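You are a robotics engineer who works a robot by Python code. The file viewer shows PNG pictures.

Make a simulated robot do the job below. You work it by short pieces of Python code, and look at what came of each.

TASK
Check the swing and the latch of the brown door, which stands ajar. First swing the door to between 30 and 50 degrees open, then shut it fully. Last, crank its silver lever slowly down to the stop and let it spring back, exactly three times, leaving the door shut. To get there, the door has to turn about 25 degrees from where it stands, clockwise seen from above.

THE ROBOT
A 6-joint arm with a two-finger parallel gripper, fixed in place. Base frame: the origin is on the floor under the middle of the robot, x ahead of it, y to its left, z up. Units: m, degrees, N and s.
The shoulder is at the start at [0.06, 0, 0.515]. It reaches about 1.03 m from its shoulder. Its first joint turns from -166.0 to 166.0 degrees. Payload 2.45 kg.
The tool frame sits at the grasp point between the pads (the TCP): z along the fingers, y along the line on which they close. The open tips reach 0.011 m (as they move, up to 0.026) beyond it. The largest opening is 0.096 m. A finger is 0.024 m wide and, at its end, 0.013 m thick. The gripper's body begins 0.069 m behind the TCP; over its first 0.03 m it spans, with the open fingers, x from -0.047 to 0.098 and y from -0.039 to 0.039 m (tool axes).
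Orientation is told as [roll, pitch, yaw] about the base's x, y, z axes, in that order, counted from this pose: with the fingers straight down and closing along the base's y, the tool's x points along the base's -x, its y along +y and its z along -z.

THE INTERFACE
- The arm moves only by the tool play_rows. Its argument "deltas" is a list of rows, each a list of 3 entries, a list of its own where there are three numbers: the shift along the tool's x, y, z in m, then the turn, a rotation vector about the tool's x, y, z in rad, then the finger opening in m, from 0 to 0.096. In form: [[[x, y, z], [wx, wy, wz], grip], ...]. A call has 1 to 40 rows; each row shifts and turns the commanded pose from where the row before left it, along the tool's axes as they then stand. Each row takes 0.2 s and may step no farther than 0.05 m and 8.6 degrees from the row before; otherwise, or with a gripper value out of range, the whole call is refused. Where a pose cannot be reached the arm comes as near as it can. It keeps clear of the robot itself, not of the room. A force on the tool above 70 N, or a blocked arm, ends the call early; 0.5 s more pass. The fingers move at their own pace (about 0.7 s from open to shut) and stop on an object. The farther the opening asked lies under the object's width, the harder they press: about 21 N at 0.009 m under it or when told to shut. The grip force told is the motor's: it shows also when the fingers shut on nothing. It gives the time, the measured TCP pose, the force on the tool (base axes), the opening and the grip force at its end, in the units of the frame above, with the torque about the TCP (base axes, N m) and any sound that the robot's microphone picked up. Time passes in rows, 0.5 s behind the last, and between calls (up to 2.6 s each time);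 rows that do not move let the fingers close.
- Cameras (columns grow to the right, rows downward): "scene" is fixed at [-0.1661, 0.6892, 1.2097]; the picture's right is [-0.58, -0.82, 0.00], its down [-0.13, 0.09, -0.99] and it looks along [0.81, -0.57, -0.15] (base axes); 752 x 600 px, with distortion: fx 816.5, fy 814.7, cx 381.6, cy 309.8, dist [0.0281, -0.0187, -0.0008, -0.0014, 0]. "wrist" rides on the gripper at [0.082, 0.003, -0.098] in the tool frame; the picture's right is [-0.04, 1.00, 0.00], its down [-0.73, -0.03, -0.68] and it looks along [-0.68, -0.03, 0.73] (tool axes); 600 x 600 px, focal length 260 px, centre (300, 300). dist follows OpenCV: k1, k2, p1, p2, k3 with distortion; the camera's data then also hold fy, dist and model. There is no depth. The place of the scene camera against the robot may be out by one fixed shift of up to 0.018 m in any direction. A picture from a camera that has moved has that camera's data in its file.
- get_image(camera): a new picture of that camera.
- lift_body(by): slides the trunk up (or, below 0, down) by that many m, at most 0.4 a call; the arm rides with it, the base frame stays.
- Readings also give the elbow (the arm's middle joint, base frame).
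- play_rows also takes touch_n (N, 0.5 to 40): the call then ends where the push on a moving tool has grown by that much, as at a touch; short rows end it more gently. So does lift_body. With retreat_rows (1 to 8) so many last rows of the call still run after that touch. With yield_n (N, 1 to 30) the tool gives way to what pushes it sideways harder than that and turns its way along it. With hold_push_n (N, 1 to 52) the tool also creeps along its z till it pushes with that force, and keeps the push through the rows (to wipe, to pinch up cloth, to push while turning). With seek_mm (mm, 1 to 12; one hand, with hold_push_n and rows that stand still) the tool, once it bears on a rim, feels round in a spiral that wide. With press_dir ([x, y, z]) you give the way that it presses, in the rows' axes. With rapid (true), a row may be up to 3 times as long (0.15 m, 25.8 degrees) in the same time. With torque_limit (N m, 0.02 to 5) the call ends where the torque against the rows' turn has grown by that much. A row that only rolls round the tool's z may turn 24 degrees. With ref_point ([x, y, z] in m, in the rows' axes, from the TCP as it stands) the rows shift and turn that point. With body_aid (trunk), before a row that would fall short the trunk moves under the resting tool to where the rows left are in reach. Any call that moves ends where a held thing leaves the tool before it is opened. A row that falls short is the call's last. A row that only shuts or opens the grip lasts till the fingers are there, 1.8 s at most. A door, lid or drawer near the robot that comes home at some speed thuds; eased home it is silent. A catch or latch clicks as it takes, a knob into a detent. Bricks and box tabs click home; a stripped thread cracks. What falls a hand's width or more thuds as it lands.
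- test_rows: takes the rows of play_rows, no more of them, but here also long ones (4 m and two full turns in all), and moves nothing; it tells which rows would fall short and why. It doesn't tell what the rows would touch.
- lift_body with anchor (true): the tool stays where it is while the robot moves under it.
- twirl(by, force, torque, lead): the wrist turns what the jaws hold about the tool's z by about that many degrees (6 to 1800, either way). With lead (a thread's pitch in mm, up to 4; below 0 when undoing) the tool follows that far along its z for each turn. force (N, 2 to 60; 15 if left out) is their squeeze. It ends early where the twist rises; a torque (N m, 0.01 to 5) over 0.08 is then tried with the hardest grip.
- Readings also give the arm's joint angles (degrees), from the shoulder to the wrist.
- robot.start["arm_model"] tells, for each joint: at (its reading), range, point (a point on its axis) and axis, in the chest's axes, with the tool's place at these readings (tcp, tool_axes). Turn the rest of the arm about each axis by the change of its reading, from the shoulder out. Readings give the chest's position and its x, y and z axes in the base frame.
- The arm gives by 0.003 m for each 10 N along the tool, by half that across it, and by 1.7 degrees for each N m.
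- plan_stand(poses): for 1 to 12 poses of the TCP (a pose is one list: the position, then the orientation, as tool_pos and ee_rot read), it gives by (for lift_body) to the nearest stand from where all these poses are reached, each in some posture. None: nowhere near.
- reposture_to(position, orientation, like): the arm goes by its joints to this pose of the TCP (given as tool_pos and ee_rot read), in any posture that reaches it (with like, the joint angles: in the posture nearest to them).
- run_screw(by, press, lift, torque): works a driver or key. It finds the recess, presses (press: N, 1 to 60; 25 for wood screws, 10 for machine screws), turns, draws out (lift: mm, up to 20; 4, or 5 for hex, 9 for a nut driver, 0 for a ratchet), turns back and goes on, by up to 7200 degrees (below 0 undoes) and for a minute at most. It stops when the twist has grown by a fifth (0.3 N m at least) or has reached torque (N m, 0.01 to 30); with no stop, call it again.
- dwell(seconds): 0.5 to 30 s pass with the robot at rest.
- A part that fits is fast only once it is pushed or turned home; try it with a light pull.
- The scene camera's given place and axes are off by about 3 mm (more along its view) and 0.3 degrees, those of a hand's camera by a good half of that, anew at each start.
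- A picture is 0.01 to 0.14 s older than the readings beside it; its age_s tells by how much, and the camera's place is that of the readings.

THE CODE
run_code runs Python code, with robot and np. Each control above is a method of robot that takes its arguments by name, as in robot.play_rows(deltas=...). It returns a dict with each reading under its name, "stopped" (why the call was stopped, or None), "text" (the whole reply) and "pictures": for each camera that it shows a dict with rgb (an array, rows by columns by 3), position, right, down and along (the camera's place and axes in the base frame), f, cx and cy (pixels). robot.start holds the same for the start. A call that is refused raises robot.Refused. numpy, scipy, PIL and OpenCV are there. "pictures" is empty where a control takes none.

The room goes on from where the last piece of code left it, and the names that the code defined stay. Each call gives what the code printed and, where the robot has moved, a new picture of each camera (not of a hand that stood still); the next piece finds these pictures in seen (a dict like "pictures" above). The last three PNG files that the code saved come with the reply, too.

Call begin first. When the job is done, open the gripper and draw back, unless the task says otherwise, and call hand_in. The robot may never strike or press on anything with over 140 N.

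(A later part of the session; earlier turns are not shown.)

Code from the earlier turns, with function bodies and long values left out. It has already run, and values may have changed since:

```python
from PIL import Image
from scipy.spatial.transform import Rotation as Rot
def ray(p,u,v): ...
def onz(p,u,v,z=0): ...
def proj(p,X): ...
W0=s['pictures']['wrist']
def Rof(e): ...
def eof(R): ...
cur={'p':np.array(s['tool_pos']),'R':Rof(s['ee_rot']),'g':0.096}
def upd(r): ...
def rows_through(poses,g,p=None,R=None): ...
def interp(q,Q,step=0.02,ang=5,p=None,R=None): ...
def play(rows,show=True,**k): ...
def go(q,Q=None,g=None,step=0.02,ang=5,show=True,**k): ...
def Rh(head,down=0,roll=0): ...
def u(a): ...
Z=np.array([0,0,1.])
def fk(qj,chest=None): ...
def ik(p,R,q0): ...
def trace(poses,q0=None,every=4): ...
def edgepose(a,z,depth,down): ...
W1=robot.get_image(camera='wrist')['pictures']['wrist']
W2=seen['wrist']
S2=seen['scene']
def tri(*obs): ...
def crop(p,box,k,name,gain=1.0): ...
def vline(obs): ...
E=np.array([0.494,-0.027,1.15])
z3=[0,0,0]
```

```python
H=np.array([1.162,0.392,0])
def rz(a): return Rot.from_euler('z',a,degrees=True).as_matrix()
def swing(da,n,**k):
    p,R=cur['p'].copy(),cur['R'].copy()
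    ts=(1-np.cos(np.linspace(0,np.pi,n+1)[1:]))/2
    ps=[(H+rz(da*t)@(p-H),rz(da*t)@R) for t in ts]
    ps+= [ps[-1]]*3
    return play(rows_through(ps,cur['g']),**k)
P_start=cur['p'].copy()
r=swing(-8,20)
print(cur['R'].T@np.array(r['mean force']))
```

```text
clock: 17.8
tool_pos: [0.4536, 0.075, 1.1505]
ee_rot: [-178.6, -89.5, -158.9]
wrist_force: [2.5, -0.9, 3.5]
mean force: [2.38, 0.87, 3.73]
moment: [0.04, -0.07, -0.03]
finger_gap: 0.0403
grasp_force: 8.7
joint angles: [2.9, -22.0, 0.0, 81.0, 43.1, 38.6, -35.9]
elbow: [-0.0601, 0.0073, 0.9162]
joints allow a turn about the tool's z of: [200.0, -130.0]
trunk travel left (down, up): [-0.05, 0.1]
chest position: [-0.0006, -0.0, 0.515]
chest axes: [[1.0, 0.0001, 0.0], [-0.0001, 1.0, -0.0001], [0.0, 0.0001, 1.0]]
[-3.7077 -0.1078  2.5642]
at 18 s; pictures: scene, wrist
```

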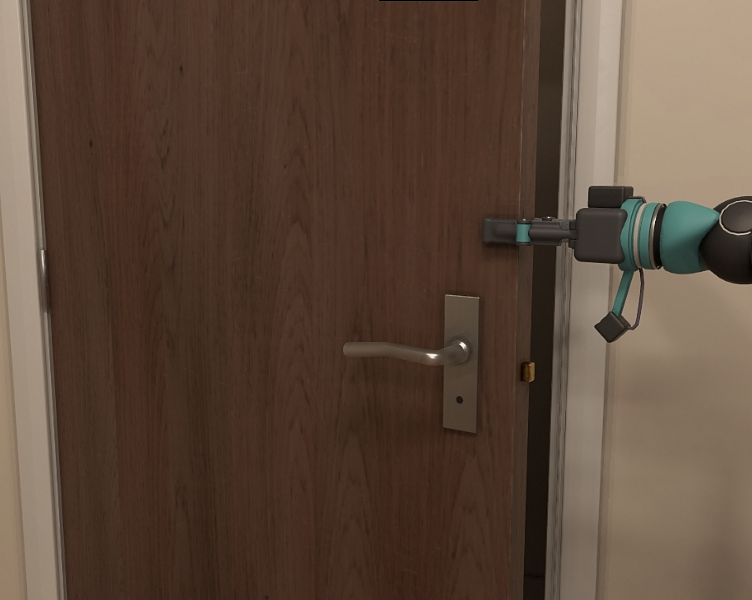

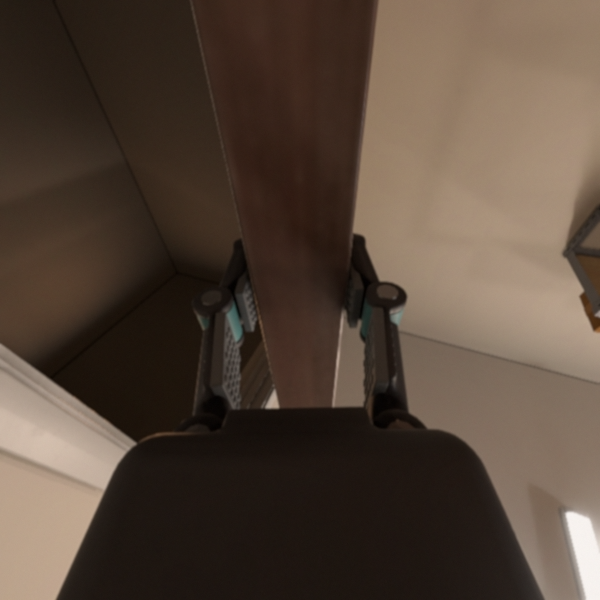

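```python
p,R=cur['p'].copy(),cur['R'].copy()
ps=[(H+rz(a)@(p-H),rz(a)@R) for a in np.linspace(-0.5,-17.5,35)]
trace(ps,every=3)
print(robot.test_rows(deltas=rows_through(ps,cur['g']))['text'])
r=swing(-9,30)
print(cur['R'].T@np.array(r['mean force']))
```

```text
0 [  1. -22.   0.  81.  39.  37. -33.] 0.0 elb [-0.06  0.    0.91] wr [ 0.25 -0.    1.15]
3 [ -7. -23.   0.  82.  24.  34. -21.] 0.0 elb [-0.07 -0.02  0.91] wr [0.24 0.02 1.15]
6 [-16. -24.   0.  82.   6.  32.  -5.] 0.0 elb [-0.07 -0.04  0.91] wr [0.23 0.05 1.15]
9 [-24. -24.   0.  82. -13.  32.  11.] 0.0 elb [-0.06 -0.05  0.91] wr [0.22 0.07 1.15]
12 [-33. -23.   0.  82. -30.  35.  25.] 0.0 elb [-0.05 -0.07  0.91] wr [0.21 0.1  1.15]
15 [-40. -22.   0.  81. -44.  39.  36.] 0.0 elb [-0.03 -0.08  0.92] wr [0.2  0.12 1.15]
18 [-47. -21.   0.  80. -54.  44.  44.] 0.0 elb [-0.02 -0.08  0.92] wr [0.2  0.15 1.15]
21 [-53. -19.   0.  79. -61.  49.  49.] 0.0 elb [ 0.   -0.08  0.92] wr [0.19 0.17 1.15]
24 [-58. -17.   0.  77. -66.  54.  53.] 0.0 elb [ 0.02 -0.07  0.92] wr [0.18 0.2  1.15]
27 [-62. -14.   0.  75. -71.  58.  56.] 0.0 elb [ 0.03 -0.06  0.93] wr [0.18 0.22 1.15]
30 [-65. -12.   0.  73. -74.  62.  58.] 0.0 elb [ 0.04 -0.04  0.93] wr [0.17 0.25 1.15]
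33 [-68.  -9.   0.  71. -77.  66.  59.] 0.0 elb [ 0.05 -0.02  0.93] wr [0.17 0.27 1.15]
34 [-69.  -8.   0.  70. -77.  67.  59.] 0.0 elb [ 0.05 -0.01  0.93] wr [0.17 0.28 1.15]
every row is in reach
clock: 24.5
tool_pos: [0.4143, 0.1893, 1.1504]
ee_rot: [-177.5, -89.6, -169.1]
wrist_force: [-0.1, 1.3, 0.9]
mean force: [0.43, 0.28, 1.49]
moment: [0.0, 0.08, -0.02]
finger_gap: 0.0403
grasp_force: 8.2
joint angles: [-44.8, -21.2, 0.0, 80.3, -50.3, 42.6, 41.3]
elbow: [-0.0203, -0.0788, 0.9179]
joints allow a turn about the tool's z of: [130.0, -210.0]
trunk travel left (down, up): [-0.05, 0.1]
chest position: [-0.0006, -0.0, 0.515]
chest axes: [[1.0, 0.0, 0.0], [0.0, 1.0, -0.0001], [0.0, 0.0001, 1.0]]
[-1.4866  0.1723  0.4936]
at 25 s; pictures: scene, wrist
```

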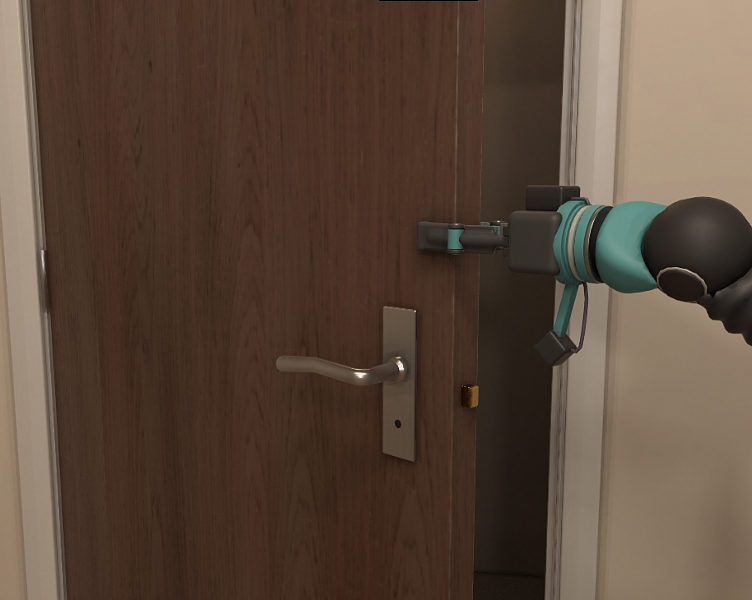

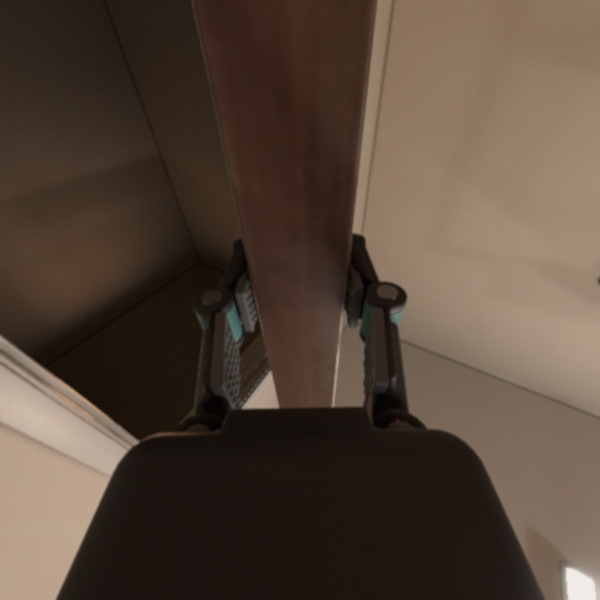

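```python
S_17=seen['scene']
r=swing(-8.5,26)
r=robot.dwell(seconds=3);upd(r);print(r['text'])
def ang(p): d=H-p;return np.degrees(np.arctan2(d[1],d[0]))
print('turned',ang(cur['p'])-ang(P_start),'tool heading',np.degrees(np.arctan2(cur['R'][1,2],cur['R'][0,2])))
```

```text
clock: 30.4
tool_pos: [0.393, 0.3009, 1.1493]
ee_rot: [-179.5, -89.3, -175.6]
wrist_force: [0.8, -0.7, 0.5]
mean force: [0.32, -0.23, 0.37]
moment: [0.0, -0.02, -0.14]
finger_gap: 0.0403
grasp_force: 8.5
joint angles: [-68.3, -7.8, 0.0, 69.8, -77.3, 66.4, 59.5]
elbow: [0.0522, -0.0155, 0.9337]
joints allow a turn about the tool's z of: [110.0, -230.0]
trunk travel left (down, up): [-0.05, 0.1]
chest position: [-0.0006, -0.0, 0.515]
chest axes: [[1.0, 0.0, 0.0], [0.0, 1.0, -0.0001], [0.0, 0.0001, 1.0]]
clock: 33.4
tool_pos: [0.3929, 0.3009, 1.1493]
ee_rot: [-179.5, -89.3, -175.4]
wrist_force: [0.3, -0.8, -0.1]
mean force: [0.27, 0.13, 0.42]
moment: [0.02, -0.02, -0.02]
finger_gap: 0.0403
grasp_force: 8.7
joint angles: [-68.3, -7.8, 0.0, 69.8, -77.2, 66.3, 59.5]
elbow: [0.0564, -0.0169, 0.9317]
trunk travel left (down, up): [-0.05, 0.1]
chest position: [-0.0006, -0.0, 0.515]
chest axes: [[1.0, 0.0, 0.0], [0.0, 1.0, -0.0001], [0.0, 0.0001, 1.0]]
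turned -25.39975874508641 tool heading 5.100037316060028
at 33 s; pictures: scene, wrist
```

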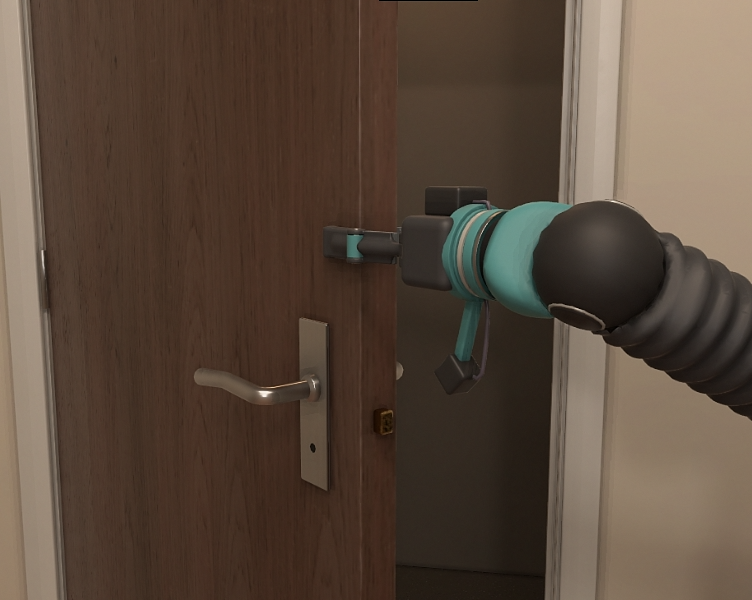

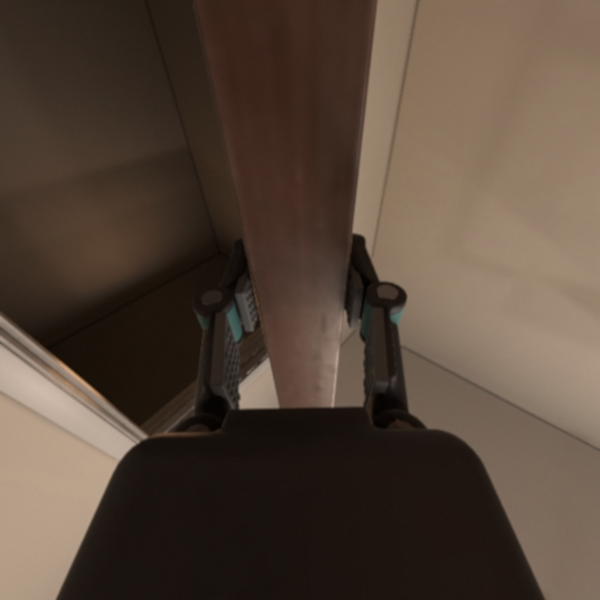

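```python
S_40=seen['scene']
r=play([[z3,z3,g] for g in [0.045,0.055,0.07,0.085,0.09,0.09]],show=False)
r=robot.dwell(seconds=3);upd(r);print(r['text'])
im=robot.get_image(camera='wrist')['pictures']['wrist'];Image.fromarray(im['rgb']).save('a.png')
r=play([[z3,z3,g] for g in [0.08,0.065,0.055,0.048,0.042,0.036,0.036,0.036]])
```

```text
clock: 39.2
tool_pos: [0.393, 0.3026, 1.1497]
ee_rot: [-174.8, -89.5, 179.8]
wrist_force: [0.2, 0.5, -0.1]
mean force: [0.08, 0.18, 0.04]
moment: [-0.02, 0.01, -0.01]
finger_gap: 0.0898
grasp_force: 0.1
joint angles: [-68.4, -7.9, 0.0, 70.0, -77.3, 66.4, 59.6]
elbow: [0.0564, -0.0169, 0.9317]
trunk travel left (down, up): [-0.05, 0.1]
chest position: [-0.0006, -0.0, 0.515]
chest axes: [[1.0, 0.0, 0.0], [0.0, 1.0, -0.0002], [0.0, 0.0002, 1.0]]
clock: 42.8
tool_pos: [0.3924, 0.3029, 1.1496]
ee_rot: [-173.4, -89.7, 178.3]
wrist_force: [-0.6, -0.5, -0.2]
mean force: [-0.35, -0.22, -0.07]
moment: [-0.01, 0.09, -0.09]
finger_gap: 0.04
grasp_force: 8.2
joint angles: [-68.5, -7.7, 0.0, 69.6, -77.1, 66.7, 59.4]
elbow: [0.0536, -0.0173, 0.9335]
joints allow a turn about the tool's z of: [110.0, -230.0]
trunk travel left (down, up): [-0.05, 0.1]
chest position: [-0.0006, -0.0, 0.515]
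chest axes: [[1.0, 0.0, -0.0001], [0.0, 1.0, -0.0002], [0.0001, 0.0002, 1.0]]
at 43 s; pictures: scene, wrist, a.png
```

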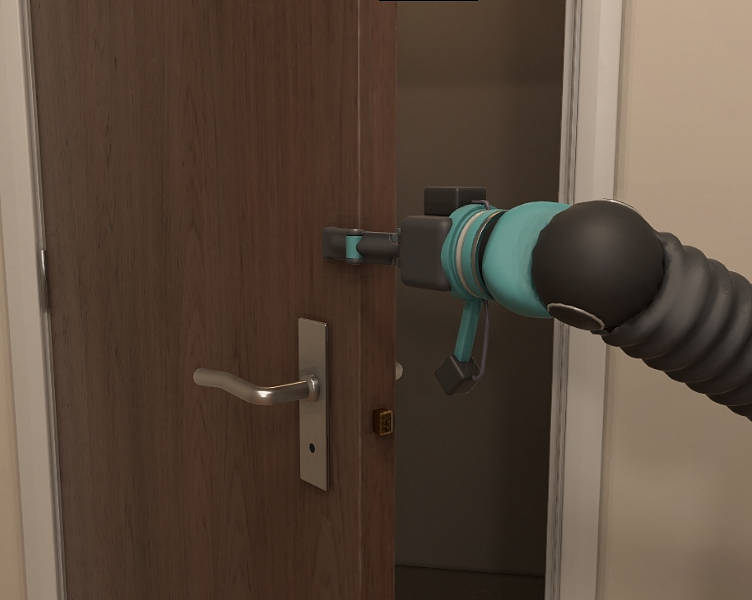

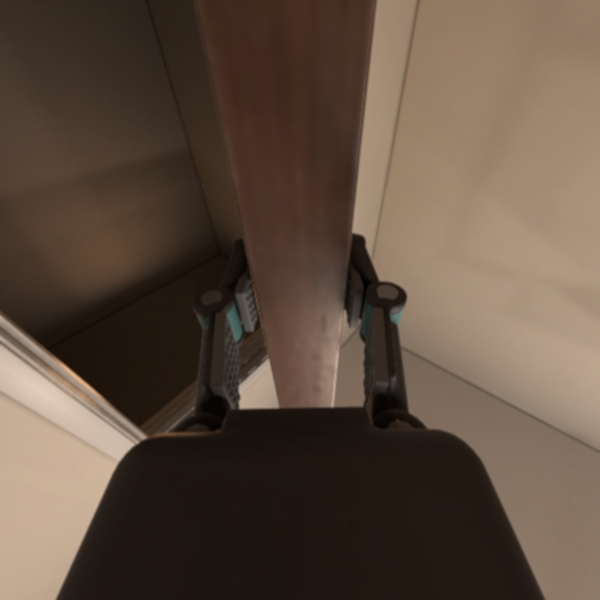

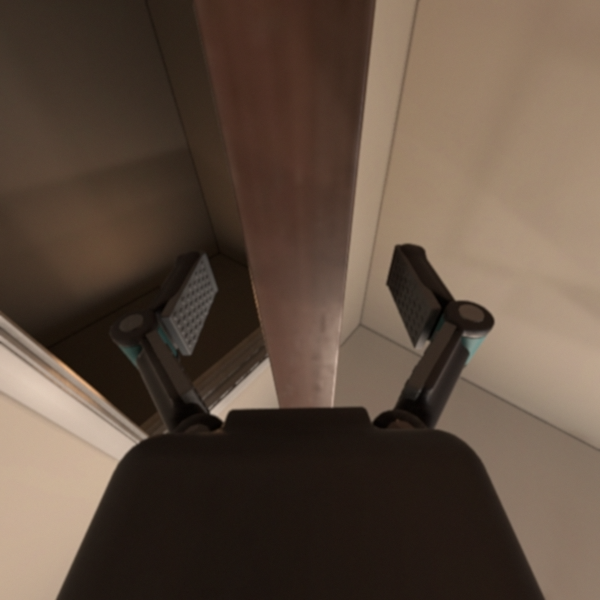

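```python
S_40=seen['scene'];A40=ang(cur['p'])
r=swing(13,36)
r=swing(13.5,36)
print('turned',ang(cur['p'])-ang(P_start))
```

```text
clock: 51.1
tool_pos: [0.4319, 0.1307, 1.151]
ee_rot: [179.2, -89.7, -161.6]
wrist_force: [0.4, 0.7, 0.9]
mean force: [0.29, 0.72, 0.47]
moment: [0.04, -0.04, 0.13]
finger_gap: 0.04
grasp_force: 8.2
joint angles: [-21.5, -23.8, 0.0, 81.7, -7.1, 32.0, 6.1]
elbow: [-0.0661, -0.0481, 0.9108]
joints allow a turn about the tool's z of: [160.0, -180.0]
trunk travel left (down, up): [-0.05, 0.1]
chest position: [-0.0006, -0.0, 0.515]
chest axes: [[1.0, 0.0, 0.0], [0.0, 1.0, -0.0001], [0.0, 0.0001, 1.0]]
clock: 59.0
tool_pos: [0.5125, -0.0339, 1.1508]
ee_rot: [-172.0, -89.8, -156.9]
wrist_force: [-1.0, -1.2, -0.5]
mean force: [-0.88, -0.43, 0.49]
moment: [0.04, 0.08, 0.08]
finger_gap: 0.04
grasp_force: 8.1
joint angles: [29.3, -7.8, 0.0, 69.5, 75.2, 64.2, -58.4]
elbow: [0.0445, 0.007, 0.9347]
joints allow a turn about the tool's z of: [230.0, -110.0]
trunk travel left (down, up): [-0.05, 0.1]
chest position: [-0.0006, -0.0001, 0.515]
chest axes: [[1.0, 0.0, 0.0001], [0.0, 1.0, 0.0], [-0.0001, 0.0, 1.0]]
turned 1.0992893307436162
at 59 s; pictures: scene, wrist
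```

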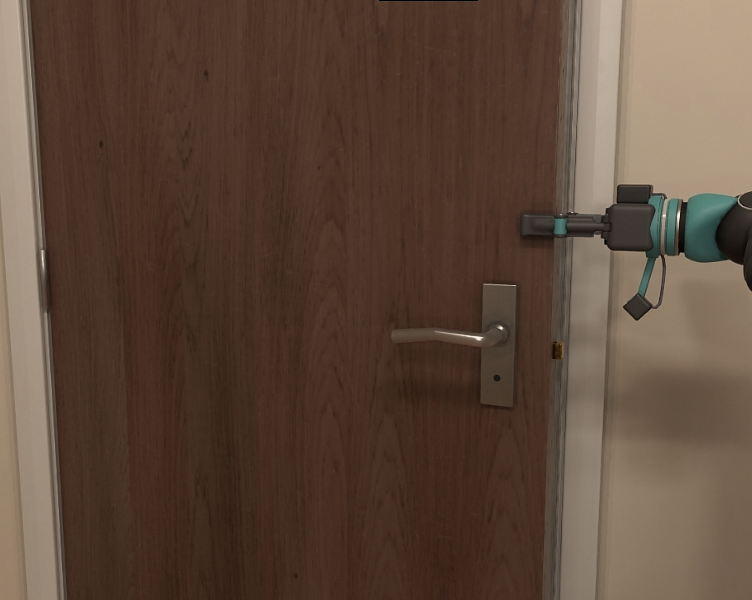

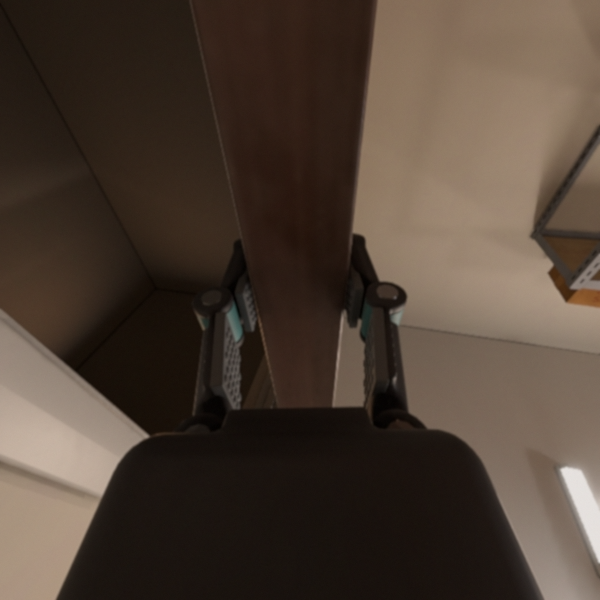

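```python
TH=np.degrees(np.arctan2(cur['R'][1,2],cur['R'][0,2]))
print('heading',TH,'face offset from hinge',u(TH+90)@(cur['p']-H)+0.0205)
A_now=ang(cur['p'])
r=play([[z3,z3,g] for g in [0.045,0.055,0.07,0.085,0.085,0.085]],show=False);cur['g']=0.085
r=go(cur['p']-0.11*u(TH)+0.02*Z,step=0.012)
def face(th,rad,out,z): return H-rad*u(th)+(out-0.005)*u(th+90)+z*Z
wps=[(np.array([0.40,-0.02,1.19]),Rh(10)),(np.array([0.43,0.07,1.19]),Rh(-20)),(face(TH,0.70,0.07,1.19),Rh(-50))]
def chain(wps,step=0.02,ang=4):
    out=[];p,R=cur['p'],cur['R']
    for q,Q in wps:
        out+=interp(q,Q,step,ang,p,R);p,R=q,Q
    return out
ps=chain(wps);print(len(ps));trace(ps)
print(robot.test_rows(deltas=rows_through(ps,0))['text'])
trace([(face(t,0.70,0.02,1.19),Rh(-48)) for t in [31,35,40,45]],every=1)
```

```text
heading 31.100048108032563 face offset from hinge -0.008695102553934578
clock: 64.4
tool_pos: [0.42, -0.0904, 1.1688]
ee_rot: [-171.4, -89.7, -157.5]
wrist_force: [-0.1, -0.4, -0.8]
moment: [-0.03, 0.01, 0.0]
finger_gap: 0.0849
grasp_force: 0.0
joint angles: [50.3, -10.8, 0.0, 68.8, 85.6, 82.6, -57.8]
elbow: [0.0344, 0.0304, 0.9298]
joints allow a turn about the tool's z of: [230.0, -110.0]
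trunk travel left (down, up): [-0.05, 0.1]
chest position: [-0.0006, -0.0001, 0.515]
chest axes: [[1.0, 0.0, 0.0], [0.0, 1.0, 0.0], [0.0, 0.0, 1.0]]
22
0 [ 48. -13.   0.  71.  82.  78. -56.] 0.0 elb [0.02 0.04 0.93] wr [ 0.22 -0.18  1.17]
4 [ 33. -22.   0.  74.  59.  57. -42.] 0.0 elb [-0.04  0.07  0.91] wr [ 0.19 -0.08  1.19]
8 [ -8. -24.   0.  74. -14.  41.  11.] 0.0 elb [-0.07 -0.02  0.91] wr [0.19 0.02 1.19]
12 [-38. -17.   0.  70. -66.  62.  47.] 0.0 elb [-0.01 -0.05  0.92] wr [0.21 0.12 1.19]
16 [-41.  -5.   0.  59. -80.  76.  53.] 0.0 elb [0.06 0.   0.93] wr [0.28 0.19 1.19]
20 [-39.  11.   0.  40. -87.  86.  51.] 0.0 elb [0.15 0.07 0.92] wr [0.36 0.24 1.19]
21 [-38.  17.   0.  31. -89.  89.  48.] 0.0 elb [0.18 0.1  0.9 ] wr [0.39 0.26 1.19]
would fall short: row 4, 5, 6, 7, 8, 9, 10, 11, 12, 13, 14, 15, 16, 17, 18, 19, 20, 21, 22 (row 4: the arm would meet the robot's body; short by 0.008 m and 2.0 degrees; another posture of the arm reaches the last pose; with body_aid the robot looks for a place from which the rows are in reach)
0 [ -31.   14.    0.   35.   97.  -82. -131.] 0.0 elb [0.18 0.07 0.91] wr [0.41 0.21 1.19]
1 [ -24.   15.    0.   34.  102.  -77. -133.] 0.0 elb [0.19 0.06 0.91] wr [0.43 0.17 1.19]
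2 [ -16.   20.    0.   26.  109.  -72. -137.] 0.0 elb [0.23 0.05 0.89] wr [0.47 0.12 1.19]
3 [  -9.   29.    0.   11.  116.  -68. -145.] 0.0067 elb [0.29 0.04 0.86] wr [0.5  0.07 1.18]
at 64 s; pictures: scene, wrist
```

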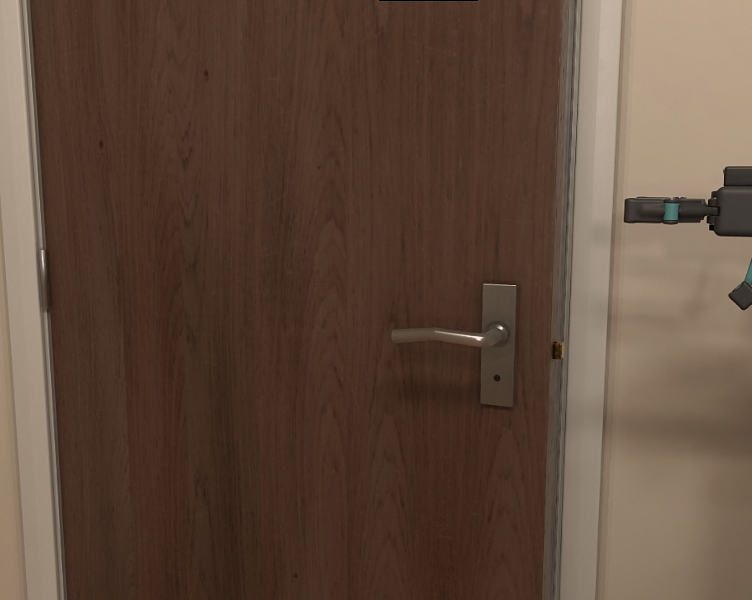

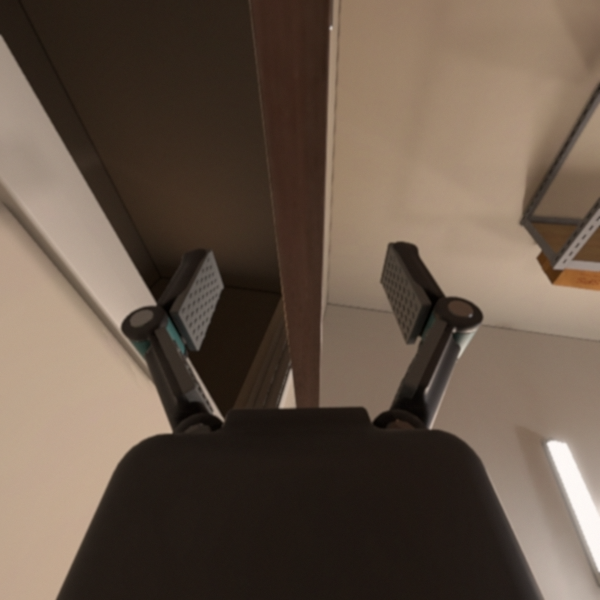

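```python
def face(th,rad,out,z): return H-rad*u(th)+(out-0.008)*u(th+90)+z*Z
wps=[(np.array([0.415,-0.085,1.24]),Rh(28)),(np.array([0.40,-0.01,1.245]),Rh(5)),(np.array([0.425,0.07,1.23]),Rh(-20)),(face(TH,0.70,0.10,1.16),Rh(-48))]
ps=chain(wps,0.018,3.5);print(len(ps));trace(ps)
t=robot.test_rows(deltas=rows_through(ps,0))['text'];print(t)
if t.startswith('every'):
    cur['g']=0.0
    r=play(rows_through(ps,0.0))
```

```text
28
0 [ 50.  -9.   0.  64.  85.  82. -55.] 0.0 elb [0.04 0.02 0.93] wr [ 0.23 -0.2   1.19]
4 [ 48.  -6.   0.  50.  77.  78. -42.] 0.0 elb [0.05 0.01 0.93] wr [ 0.21 -0.17  1.24]
8 [ 31. -15.   0.  56.  50.  61. -30.] 0.0 elb [-0.    0.04  0.93] wr [ 0.19 -0.08  1.24]
12 [ -7. -18.   0.  59. -11.  50.   7.] 0.0 elb [-0.03 -0.01  0.92] wr [0.18 0.01 1.24]
16 [-36. -14.   0.  57. -58.  63.  36.] 0.0 elb [ 0.01 -0.03  0.93] wr [0.2  0.1  1.23]
20 [-43.  -6.   0.  56. -76.  75.  47.] 0.0 elb [ 0.05 -0.01  0.93] wr [0.25 0.18 1.21]
24 [-43.   2.   0.  53. -85.  83.  55.] 0.0 elb [0.1  0.04 0.93] wr [0.31 0.23 1.18]
27 [-42.  10.   0.  47. -90.  90.  57.] 0.0 elb [0.14 0.07 0.92] wr [0.37 0.27 1.16]
every row is in reach
clock: 70.5
tool_pos: [0.5154, 0.1103, 1.1592]
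ee_rot: [76.5, -89.9, -124.1]
wrist_force: [-0.5, 0.1, 0.5]
moment: [0.0, 0.02, 0.0]
finger_gap: 0.0002
grasp_force: 17.5
joint angles: [-41.8, 9.7, 0.0, 47.7, -89.7, 89.6, 57.4]
elbow: [0.1427, 0.0717, 0.9188]
joints allow a turn about the tool's z of: [110.0, -230.0]
trunk travel left (down, up): [-0.05, 0.1]
chest position: [-0.0006, -0.0, 0.515]
chest axes: [[1.0, 0.0, 0.0], [0.0, 1.0, -0.0002], [0.0, 0.0002, 1.0]]
at 70 s; pictures: scene, wrist
```

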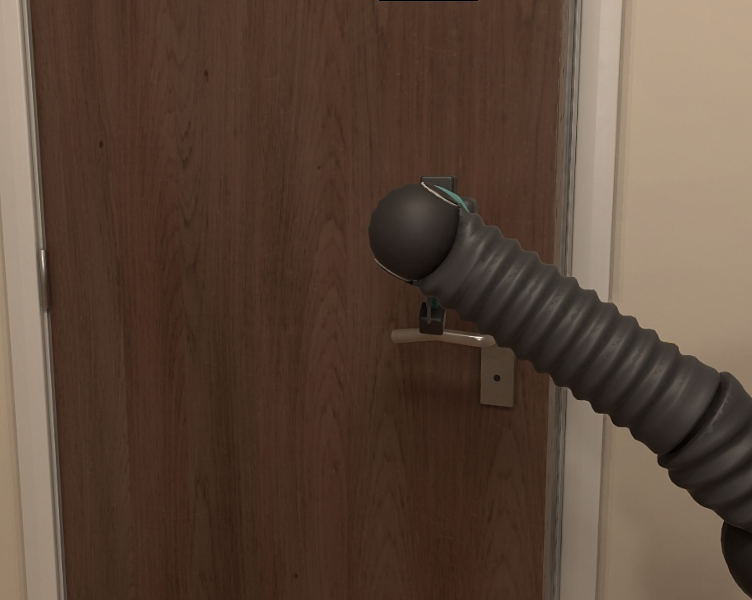

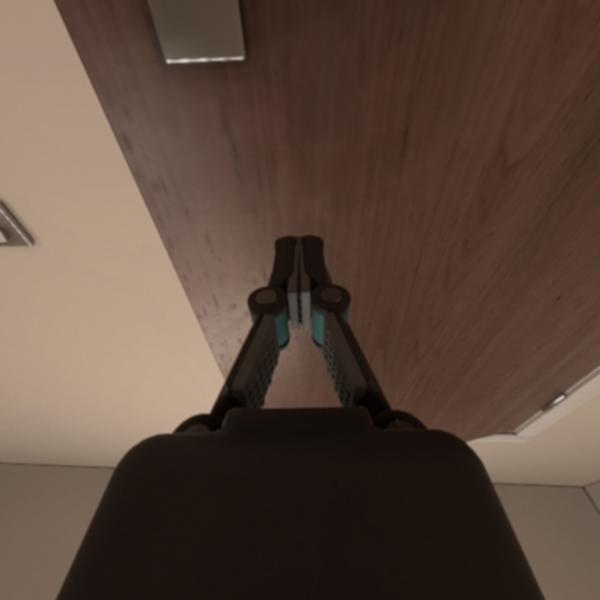

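```python
r=robot.lift_body(by=0.05,anchor=True);upd(r);print(r['text'])
r=go(face(TH,0.70,0.04,1.16),Rh(-48),step=0.012,show=False)
ps=interp(face(TH,0.70,0.026,1.16),Rh(-48),0.003)+[(face(t,0.70,0.026,1.16),Rh(-48)) for t in np.linspace(TH,40,27)[1:]]
print(len(ps))
r=play(rows_through(ps,0.0),touch_n=12)
```

```text
clock: 71.9
tool_pos: [0.5152, 0.1103, 1.159]
ee_rot: [142.2, -90.1, 170.1]
wrist_force: [0.1, 1.1, 0.9]
moment: [-0.01, -0.04, -0.02]
finger_gap: 0.0002
grasp_force: 16.9
joint angles: [-41.8, 4.1, 0.0, 63.7, -89.8, 89.5, 67.9]
elbow: [0.1129, 0.0484, 0.9766]
trunk travel left (down, up): [-0.1, 0.05]
chest position: [0.0005, -0.0004, 0.5652]
chest axes: [[1.0, 0.0, -0.0001], [0.0, 1.0, -0.0002], [0.0001, 0.0002, 1.0]]
31
clock: 80.2
tool_pos: [0.6141, -0.0418, 1.1612]
ee_rot: [157.4, -89.5, 154.7]
wrist_force: [0.4, 0.7, 0.2]
moment: [0.01, 0.01, -0.03]
finger_gap: 0.0002
grasp_force: 17.1
joint angles: [-16.8, 6.2, 0.0, 61.1, -80.0, 66.4, 65.5]
elbow: [0.1392, 0.0232, 0.974]
joints allow a turn about the tool's z of: [100.0, -230.0]
trunk travel left (down, up): [-0.1, 0.05]
chest position: [0.0005, -0.0004, 0.5651]
chest axes: [[1.0, 0.0, 0.0], [0.0, 1.0, -0.0001], [0.0, 0.0001, 1.0]]
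at 80 s; pictures: scene, wrist
```

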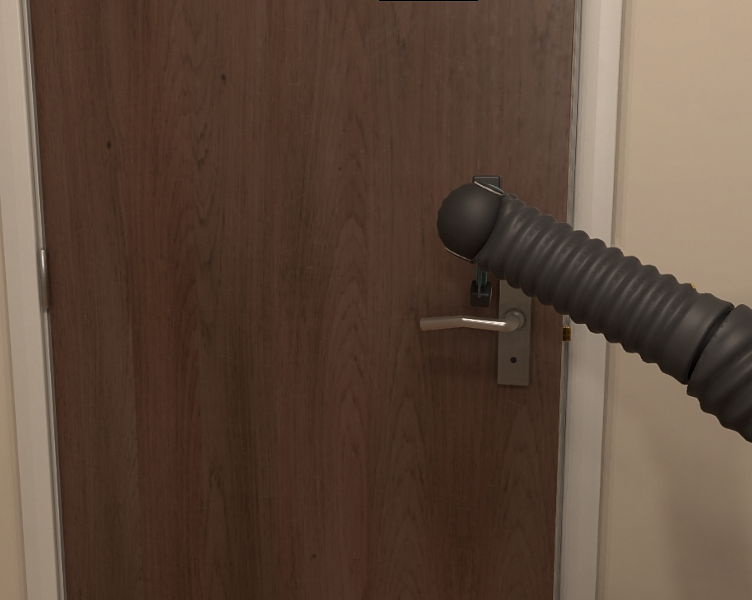

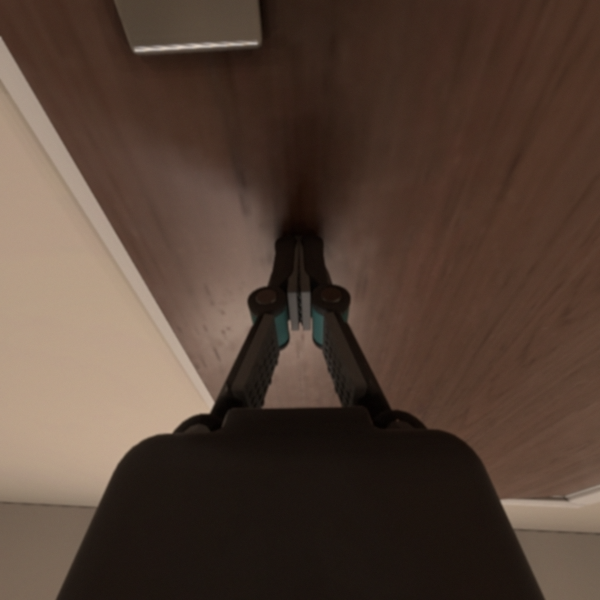

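```python
def theta_push(p):
    d=H-p;r_=np.hypot(d[0],d[1]);return np.degrees(np.arctan2(d[1],d[0])+np.arcsin(0.018/r_))
print(theta_push(cur['p']))
ps=[(face(t,0.70,0.026,1.16),Rh(-47)) for t in np.linspace(40,46,37)[1:]]
r=play(rows_through(ps,0.0),touch_n=8)
print(theta_push(cur['p']))
```

```text
39.84636119653065
clock: 85.6
tool_pos: [0.6429, -0.0778, 1.1607]
ee_rot: [24.9, -89.8, -71.6]
wrist_force: [-3.2, 1.8, -0.1]
moment: [-0.05, 0.02, -0.02]
finger_gap: 0.0002
grasp_force: 17.1
joint angles: [-11.0, 8.9, 0.0, 57.5, -75.7, 60.7, 62.6]
elbow: [0.1599, 0.02, 0.9716]
joints allow a turn about the tool's z of: [110.0, -230.0]
trunk travel left (down, up): [-0.1, 0.05]
chest position: [0.0005, -0.0003, 0.5651]
chest axes: [[1.0, 0.0, 0.0001], [0.0, 1.0, -0.0003], [-0.0001, 0.0003, 1.0]]
stopped in row 25: the force on the tool changed by as much as was asked; the commanded pose now lies on the row's line, as far along as the tool got
43.61919159407512
at 86 s; pictures: scene, wrist
```

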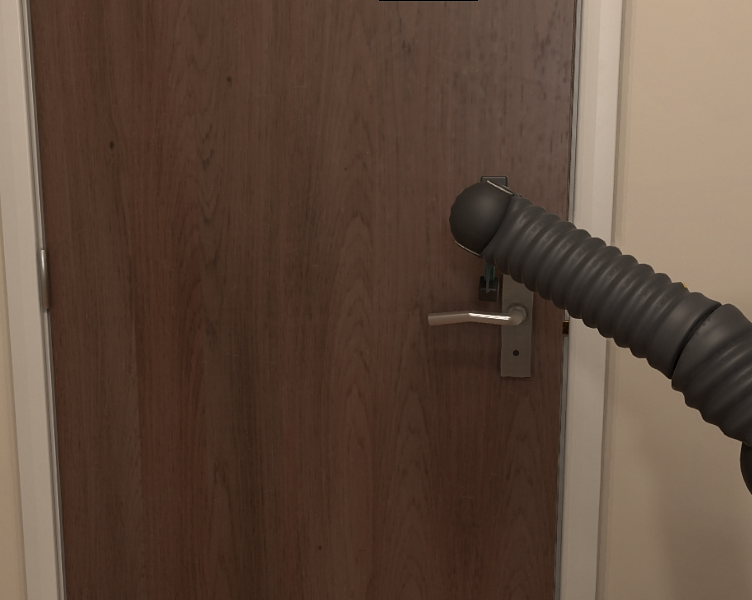

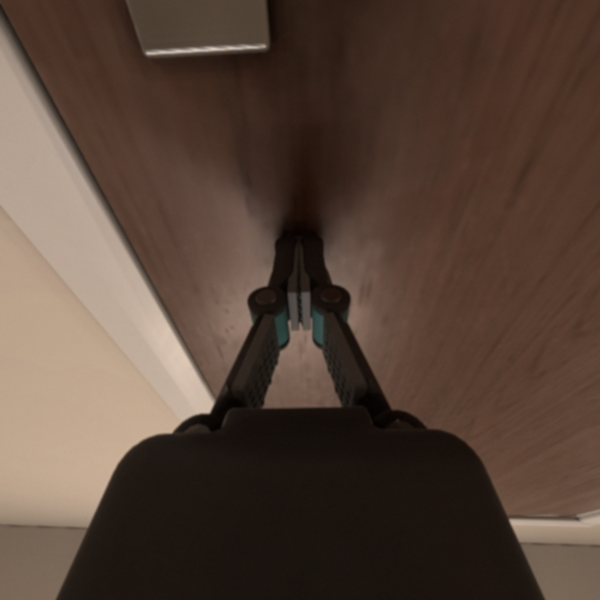

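```python
crop(seen['scene'],(480,250,620,400),6,'a.png',1.5)
t0=theta_push(cur['p'])
ps=[(face(t,0.70,0.026,1.16),Rh(-46)) for t in np.linspace(t0,t0+3,31)[1:]]
r=play(rows_through(ps,0.0),touch_n=22)
print(theta_push(cur['p']))
crop(robot.get_image(camera='scene')['pictures']['scene'],(480,250,620,400),6,'b.png',1.5)
```

```text
clock: 88.4
tool_pos: [0.6433, -0.079, 1.1608]
ee_rot: [-94.6, -89.6, 48.2]
wrist_force: [-4.9, 4.6, -0.1]
moment: [0.05, 0.0, 0.05]
finger_gap: 0.0002
grasp_force: 15.1
joint angles: [-10.7, 8.6, 0.0, 58.1, -75.6, 60.0, 62.4]
elbow: [0.1602, 0.0185, 0.969]
joints allow a turn about the tool's z of: [110.0, -230.0]
trunk travel left (down, up): [-0.1, 0.05]
chest position: [0.0005, -0.0002, 0.5651]
chest axes: [[1.0, -0.0014, 0.0003], [0.0014, 1.0, -0.0005], [-0.0003, 0.0005, 1.0]]
stopped in row 11: the force on the tool changed by as much as was asked; the commanded pose now lies on the row's line, as far along as the tool got
43.71282836504492
at 88 s; pictures: scene, wrist, a.png, b.png
```

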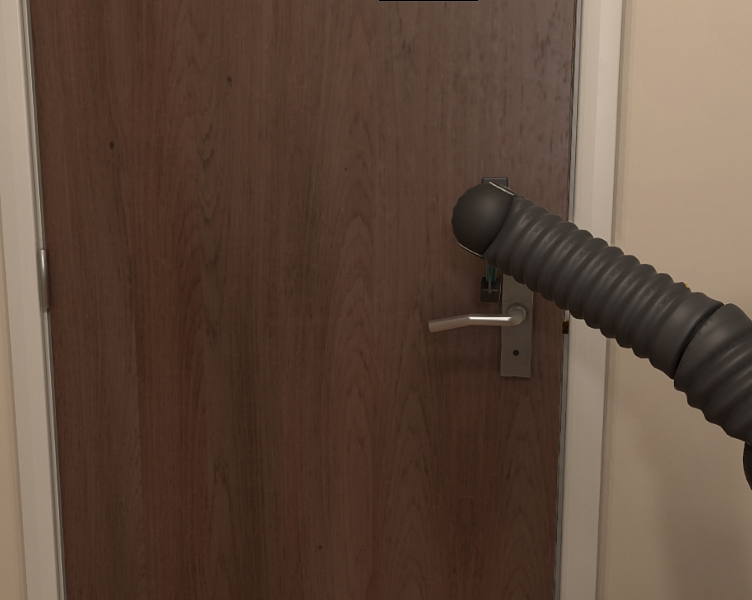

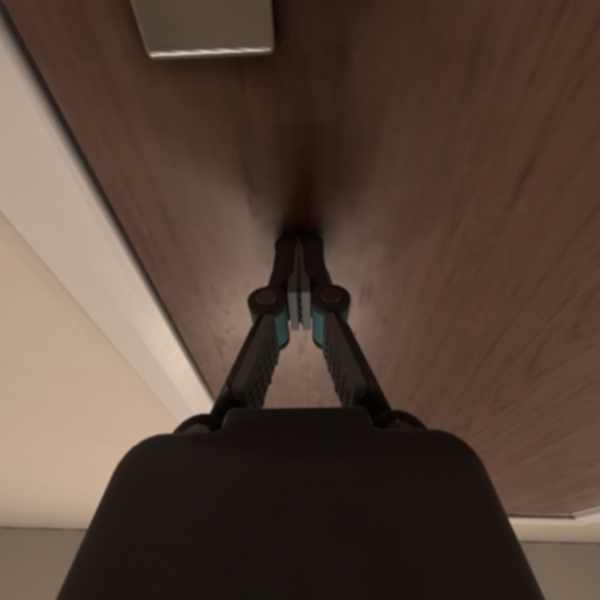

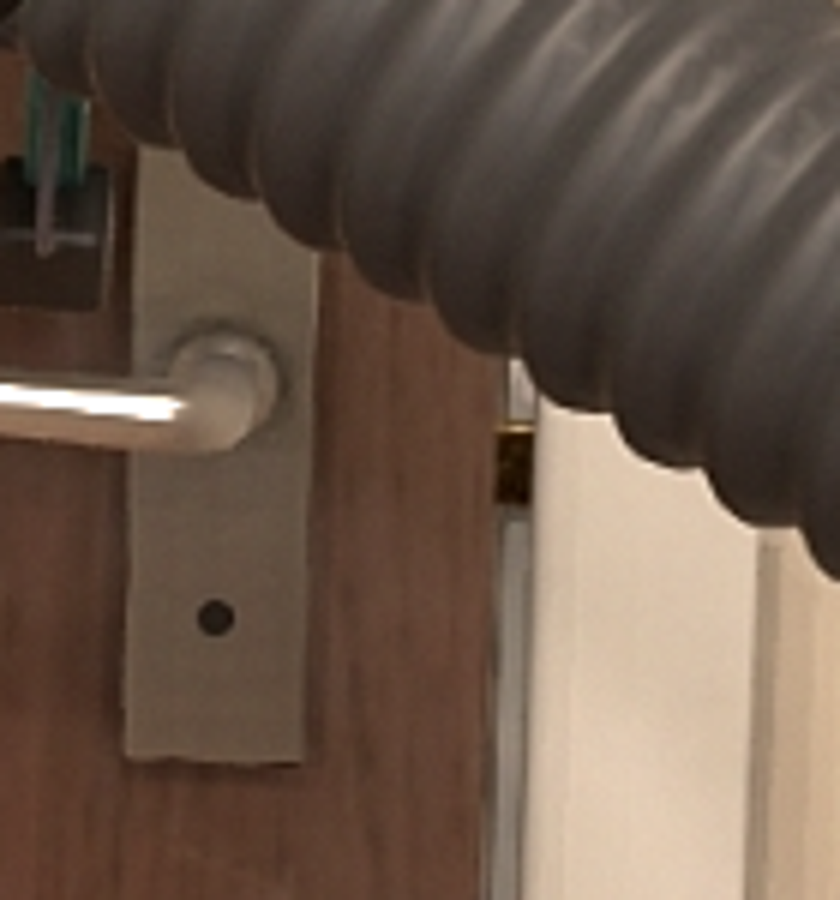

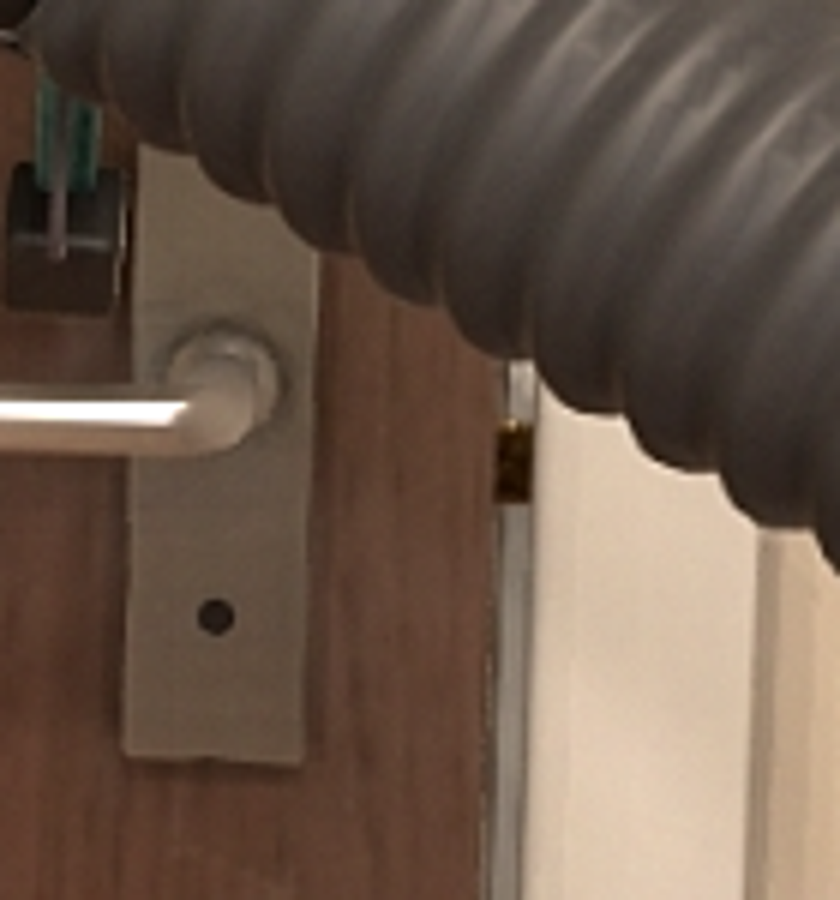

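```python
ims=[]
for P,c in [(S2,(556,352)),(S_17,(470,396)),(S_40,(383,421))]:
    ims.append(Image.fromarray(np.clip(P['rgb']*2.0,0,255).astype('uint8')).crop((c[0]-22,c[1]-22,c[0]+22,c[1]+22)).resize((440,440),Image.BICUBIC))
Image.fromarray(np.hstack([np.array(i) for i in ims])).save('a.png')
N=u(TH+103)  # outward normal of the shut door, about
Pref=cur['p'].copy()
strip=[]
for i in range(8):
    r=play([[[0,0,0.001],z3,0.0]]*2+[[z3,z3,0.0]]*4,show=False)
    f=np.array(r['mean force'])
    print(i,'in mm',round(-1000*N@(cur['p']-Pref),1),'F',round(N@f,1),f,r['stopped'],[l for l in r['text'].split('\n') if 'ound' in l or 'lick' in l or 'hear' in l])
    strip.append(robot.get_image(camera='scene')['pictures']['scene']['rgb'][280:400,410:590])
    if N@f>31: break
while len(strip)%4: strip.append(strip[-1]*0)
im=np.vstack([np.hstack(strip[j:j+4]) for j in range(0,len(strip),4)])
Image.fromarray(im).resize((im.shape[1]*2,im.shape[0]*2),Image.BICUBIC).save('b.png')
print(r['text'])
```

```text
0 in mm 0.1 F 9.6 [-8.81  4.82 -0.05] None []
1 in mm 0.1 F 15.4 [-13.58   8.22   0.09] None []
2 in mm 0.2 F 18.2 [-14.57  11.28  -0.1 ] None []
3 in mm 0.3 F 25.0 [-20.51  14.88  -2.33] None []
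4 in mm 0.7 F 27.5 [-23.01  16.06  -3.07] None []
5 in mm 3.0 F 29.7 [-24.99  17.08  -4.  ] None []
6 in mm 2.4 F 32.3 [-26.25  19.53  -4.11] None []
clock: 97.5
tool_pos: [0.6455, -0.0802, 1.1592]
ee_rot: [-73.0, -89.6, 26.5]
wrist_force: [-26.3, 20.7, -4.4]
mean force: [-26.25, 19.53, -4.11]
moment: [0.06, 0.11, -0.09]
finger_gap: 0.0002
grasp_force: 14.9
joint angles: [-10.1, 9.0, 0.0, 57.5, -75.0, 59.7, 61.9]
elbow: [0.1641, 0.0159, 0.9667]
joints allow a turn about the tool's z of: [110.0, -230.0]
trunk travel left (down, up): [-0.1, 0.05]
chest position: [-0.0006, 0.002, 0.5646]
chest axes: [[1.0, 0.0004, 0.0015], [-0.0004, 1.0, -0.0018], [-0.0015, 0.0018, 1.0]]
at 98 s; pictures: scene, wrist, a.png, b.png
```

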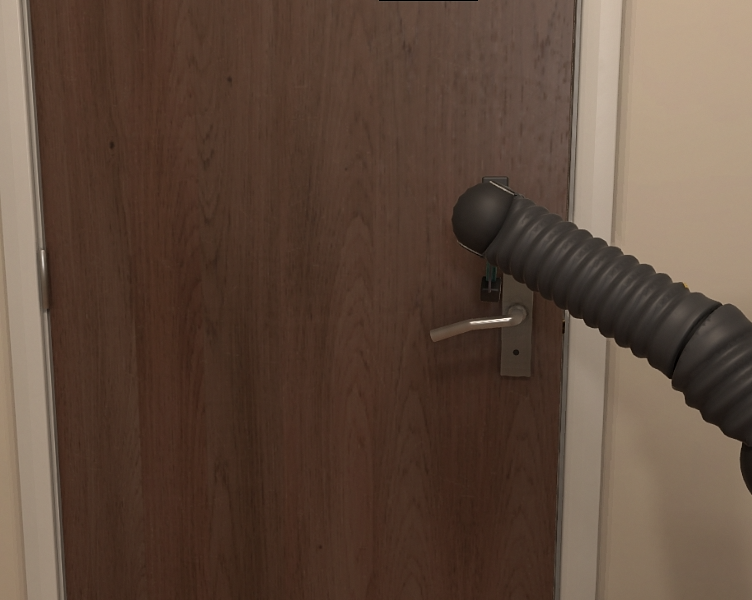

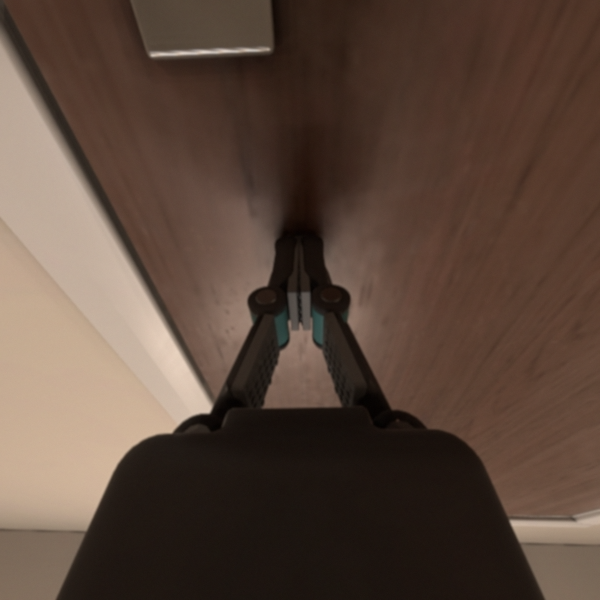

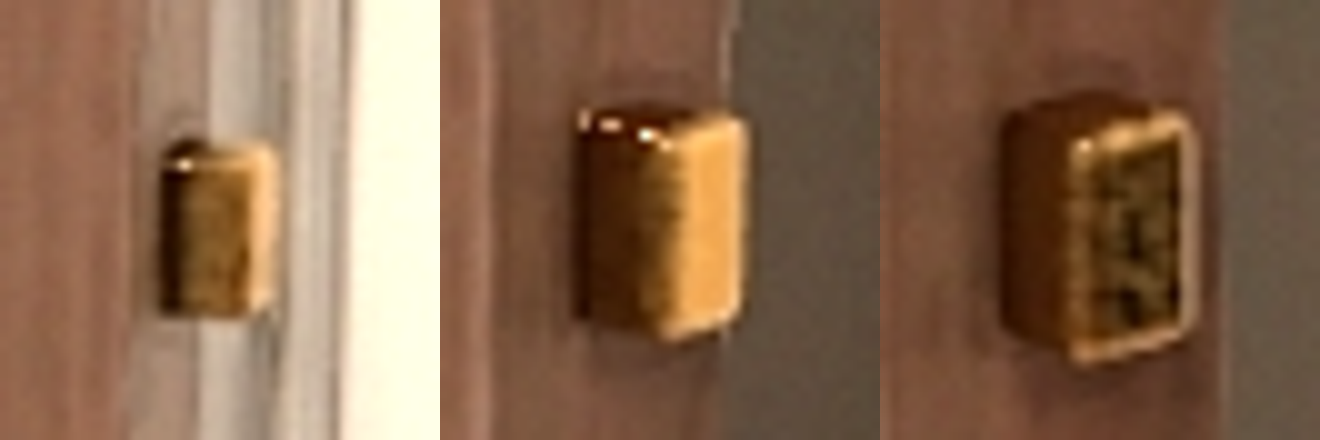

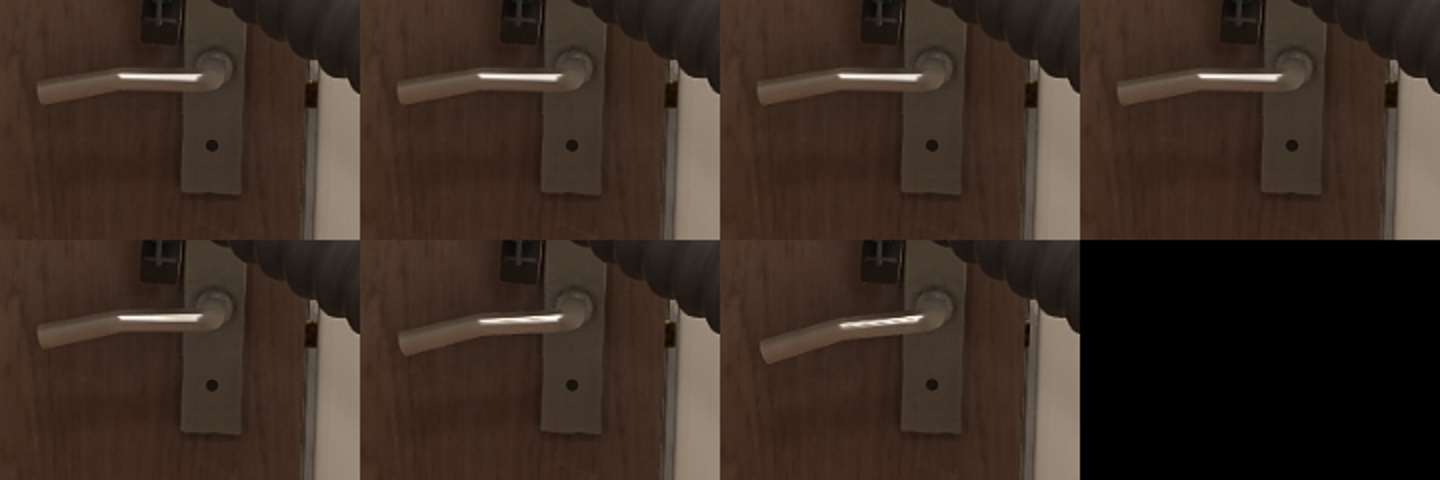

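```python
def extra(r): return [l for l in r['text'].split('\n') if not any(l.startswith(k) for k in ['clock','tool_pos','ee_rot','wrist_force','mean force','moment','finger_gap','grasp_force','joint','elbow','trunk','chest'])]
def sheet(strip,name,cols=4,k=2):
    strip=list(strip)
    while len(strip)%cols: strip.append(strip[-1]*0)
    im=np.vstack([np.hstack(strip[j:j+cols]) for j in range(0,len(strip),cols)])
    Image.fromarray(im).resize((im.shape[1]*k,im.shape[0]*k),Image.BICUBIC).save(name)
strip=[];fprev=32
for i in range(12):
    r=play([[[0,0,0.001],z3,0.0]]*2+[[z3,z3,0.0]]*3,show=False)
    f=np.array(r['mean force'])
    print(i,'in mm',round(-1000*N@(cur['p']-Pref),1),'F',round(N@f,1),f,r['stopped'],extra(r))
    strip.append(robot.get_image(camera='scene')['pictures']['scene']['rgb'][280:400,410:590])
    if N@f>43 or extra(r) or N@f<fprev-8: break
    fprev=N@f
sheet(strip,'b.png')
print(r['text'])
```

```text
0 in mm 4.1 F 35.5 [-28.15  22.22  -4.73] None []
1 in mm 4.7 F 37.9 [-30.03  23.61  -6.03] None []
2 in mm 4.7 F 40.5 [-32.56  24.89  -7.21] None []
3 in mm 7.0 F 43.3 [-35.23  26.14  -8.84] None []
clock: 101.9
tool_pos: [0.6476, -0.0846, 1.1592]
ee_rot: [-66.4, -89.7, 20.2]
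wrist_force: [-34.0, 26.0, -8.6]
mean force: [-35.23, 26.14, -8.84]
moment: [0.07, 0.12, -0.15]
finger_gap: 0.0002
grasp_force: 15.1
joint angles: [-9.6, 9.4, 0.0, 57.0, -74.5, 59.3, 61.6]
elbow: [0.1647, 0.0154, 0.9694]
joints allow a turn about the tool's z of: [110.0, -230.0]
trunk travel left (down, up): [-0.1, 0.05]
chest position: [-0.0011, 0.0017, 0.5649]
chest axes: [[1.0, 0.0005, 0.002], [-0.0005, 1.0, -0.0023], [-0.002, 0.0023, 1.0]]
at 102 s; pictures: scene, wrist, b.png
```

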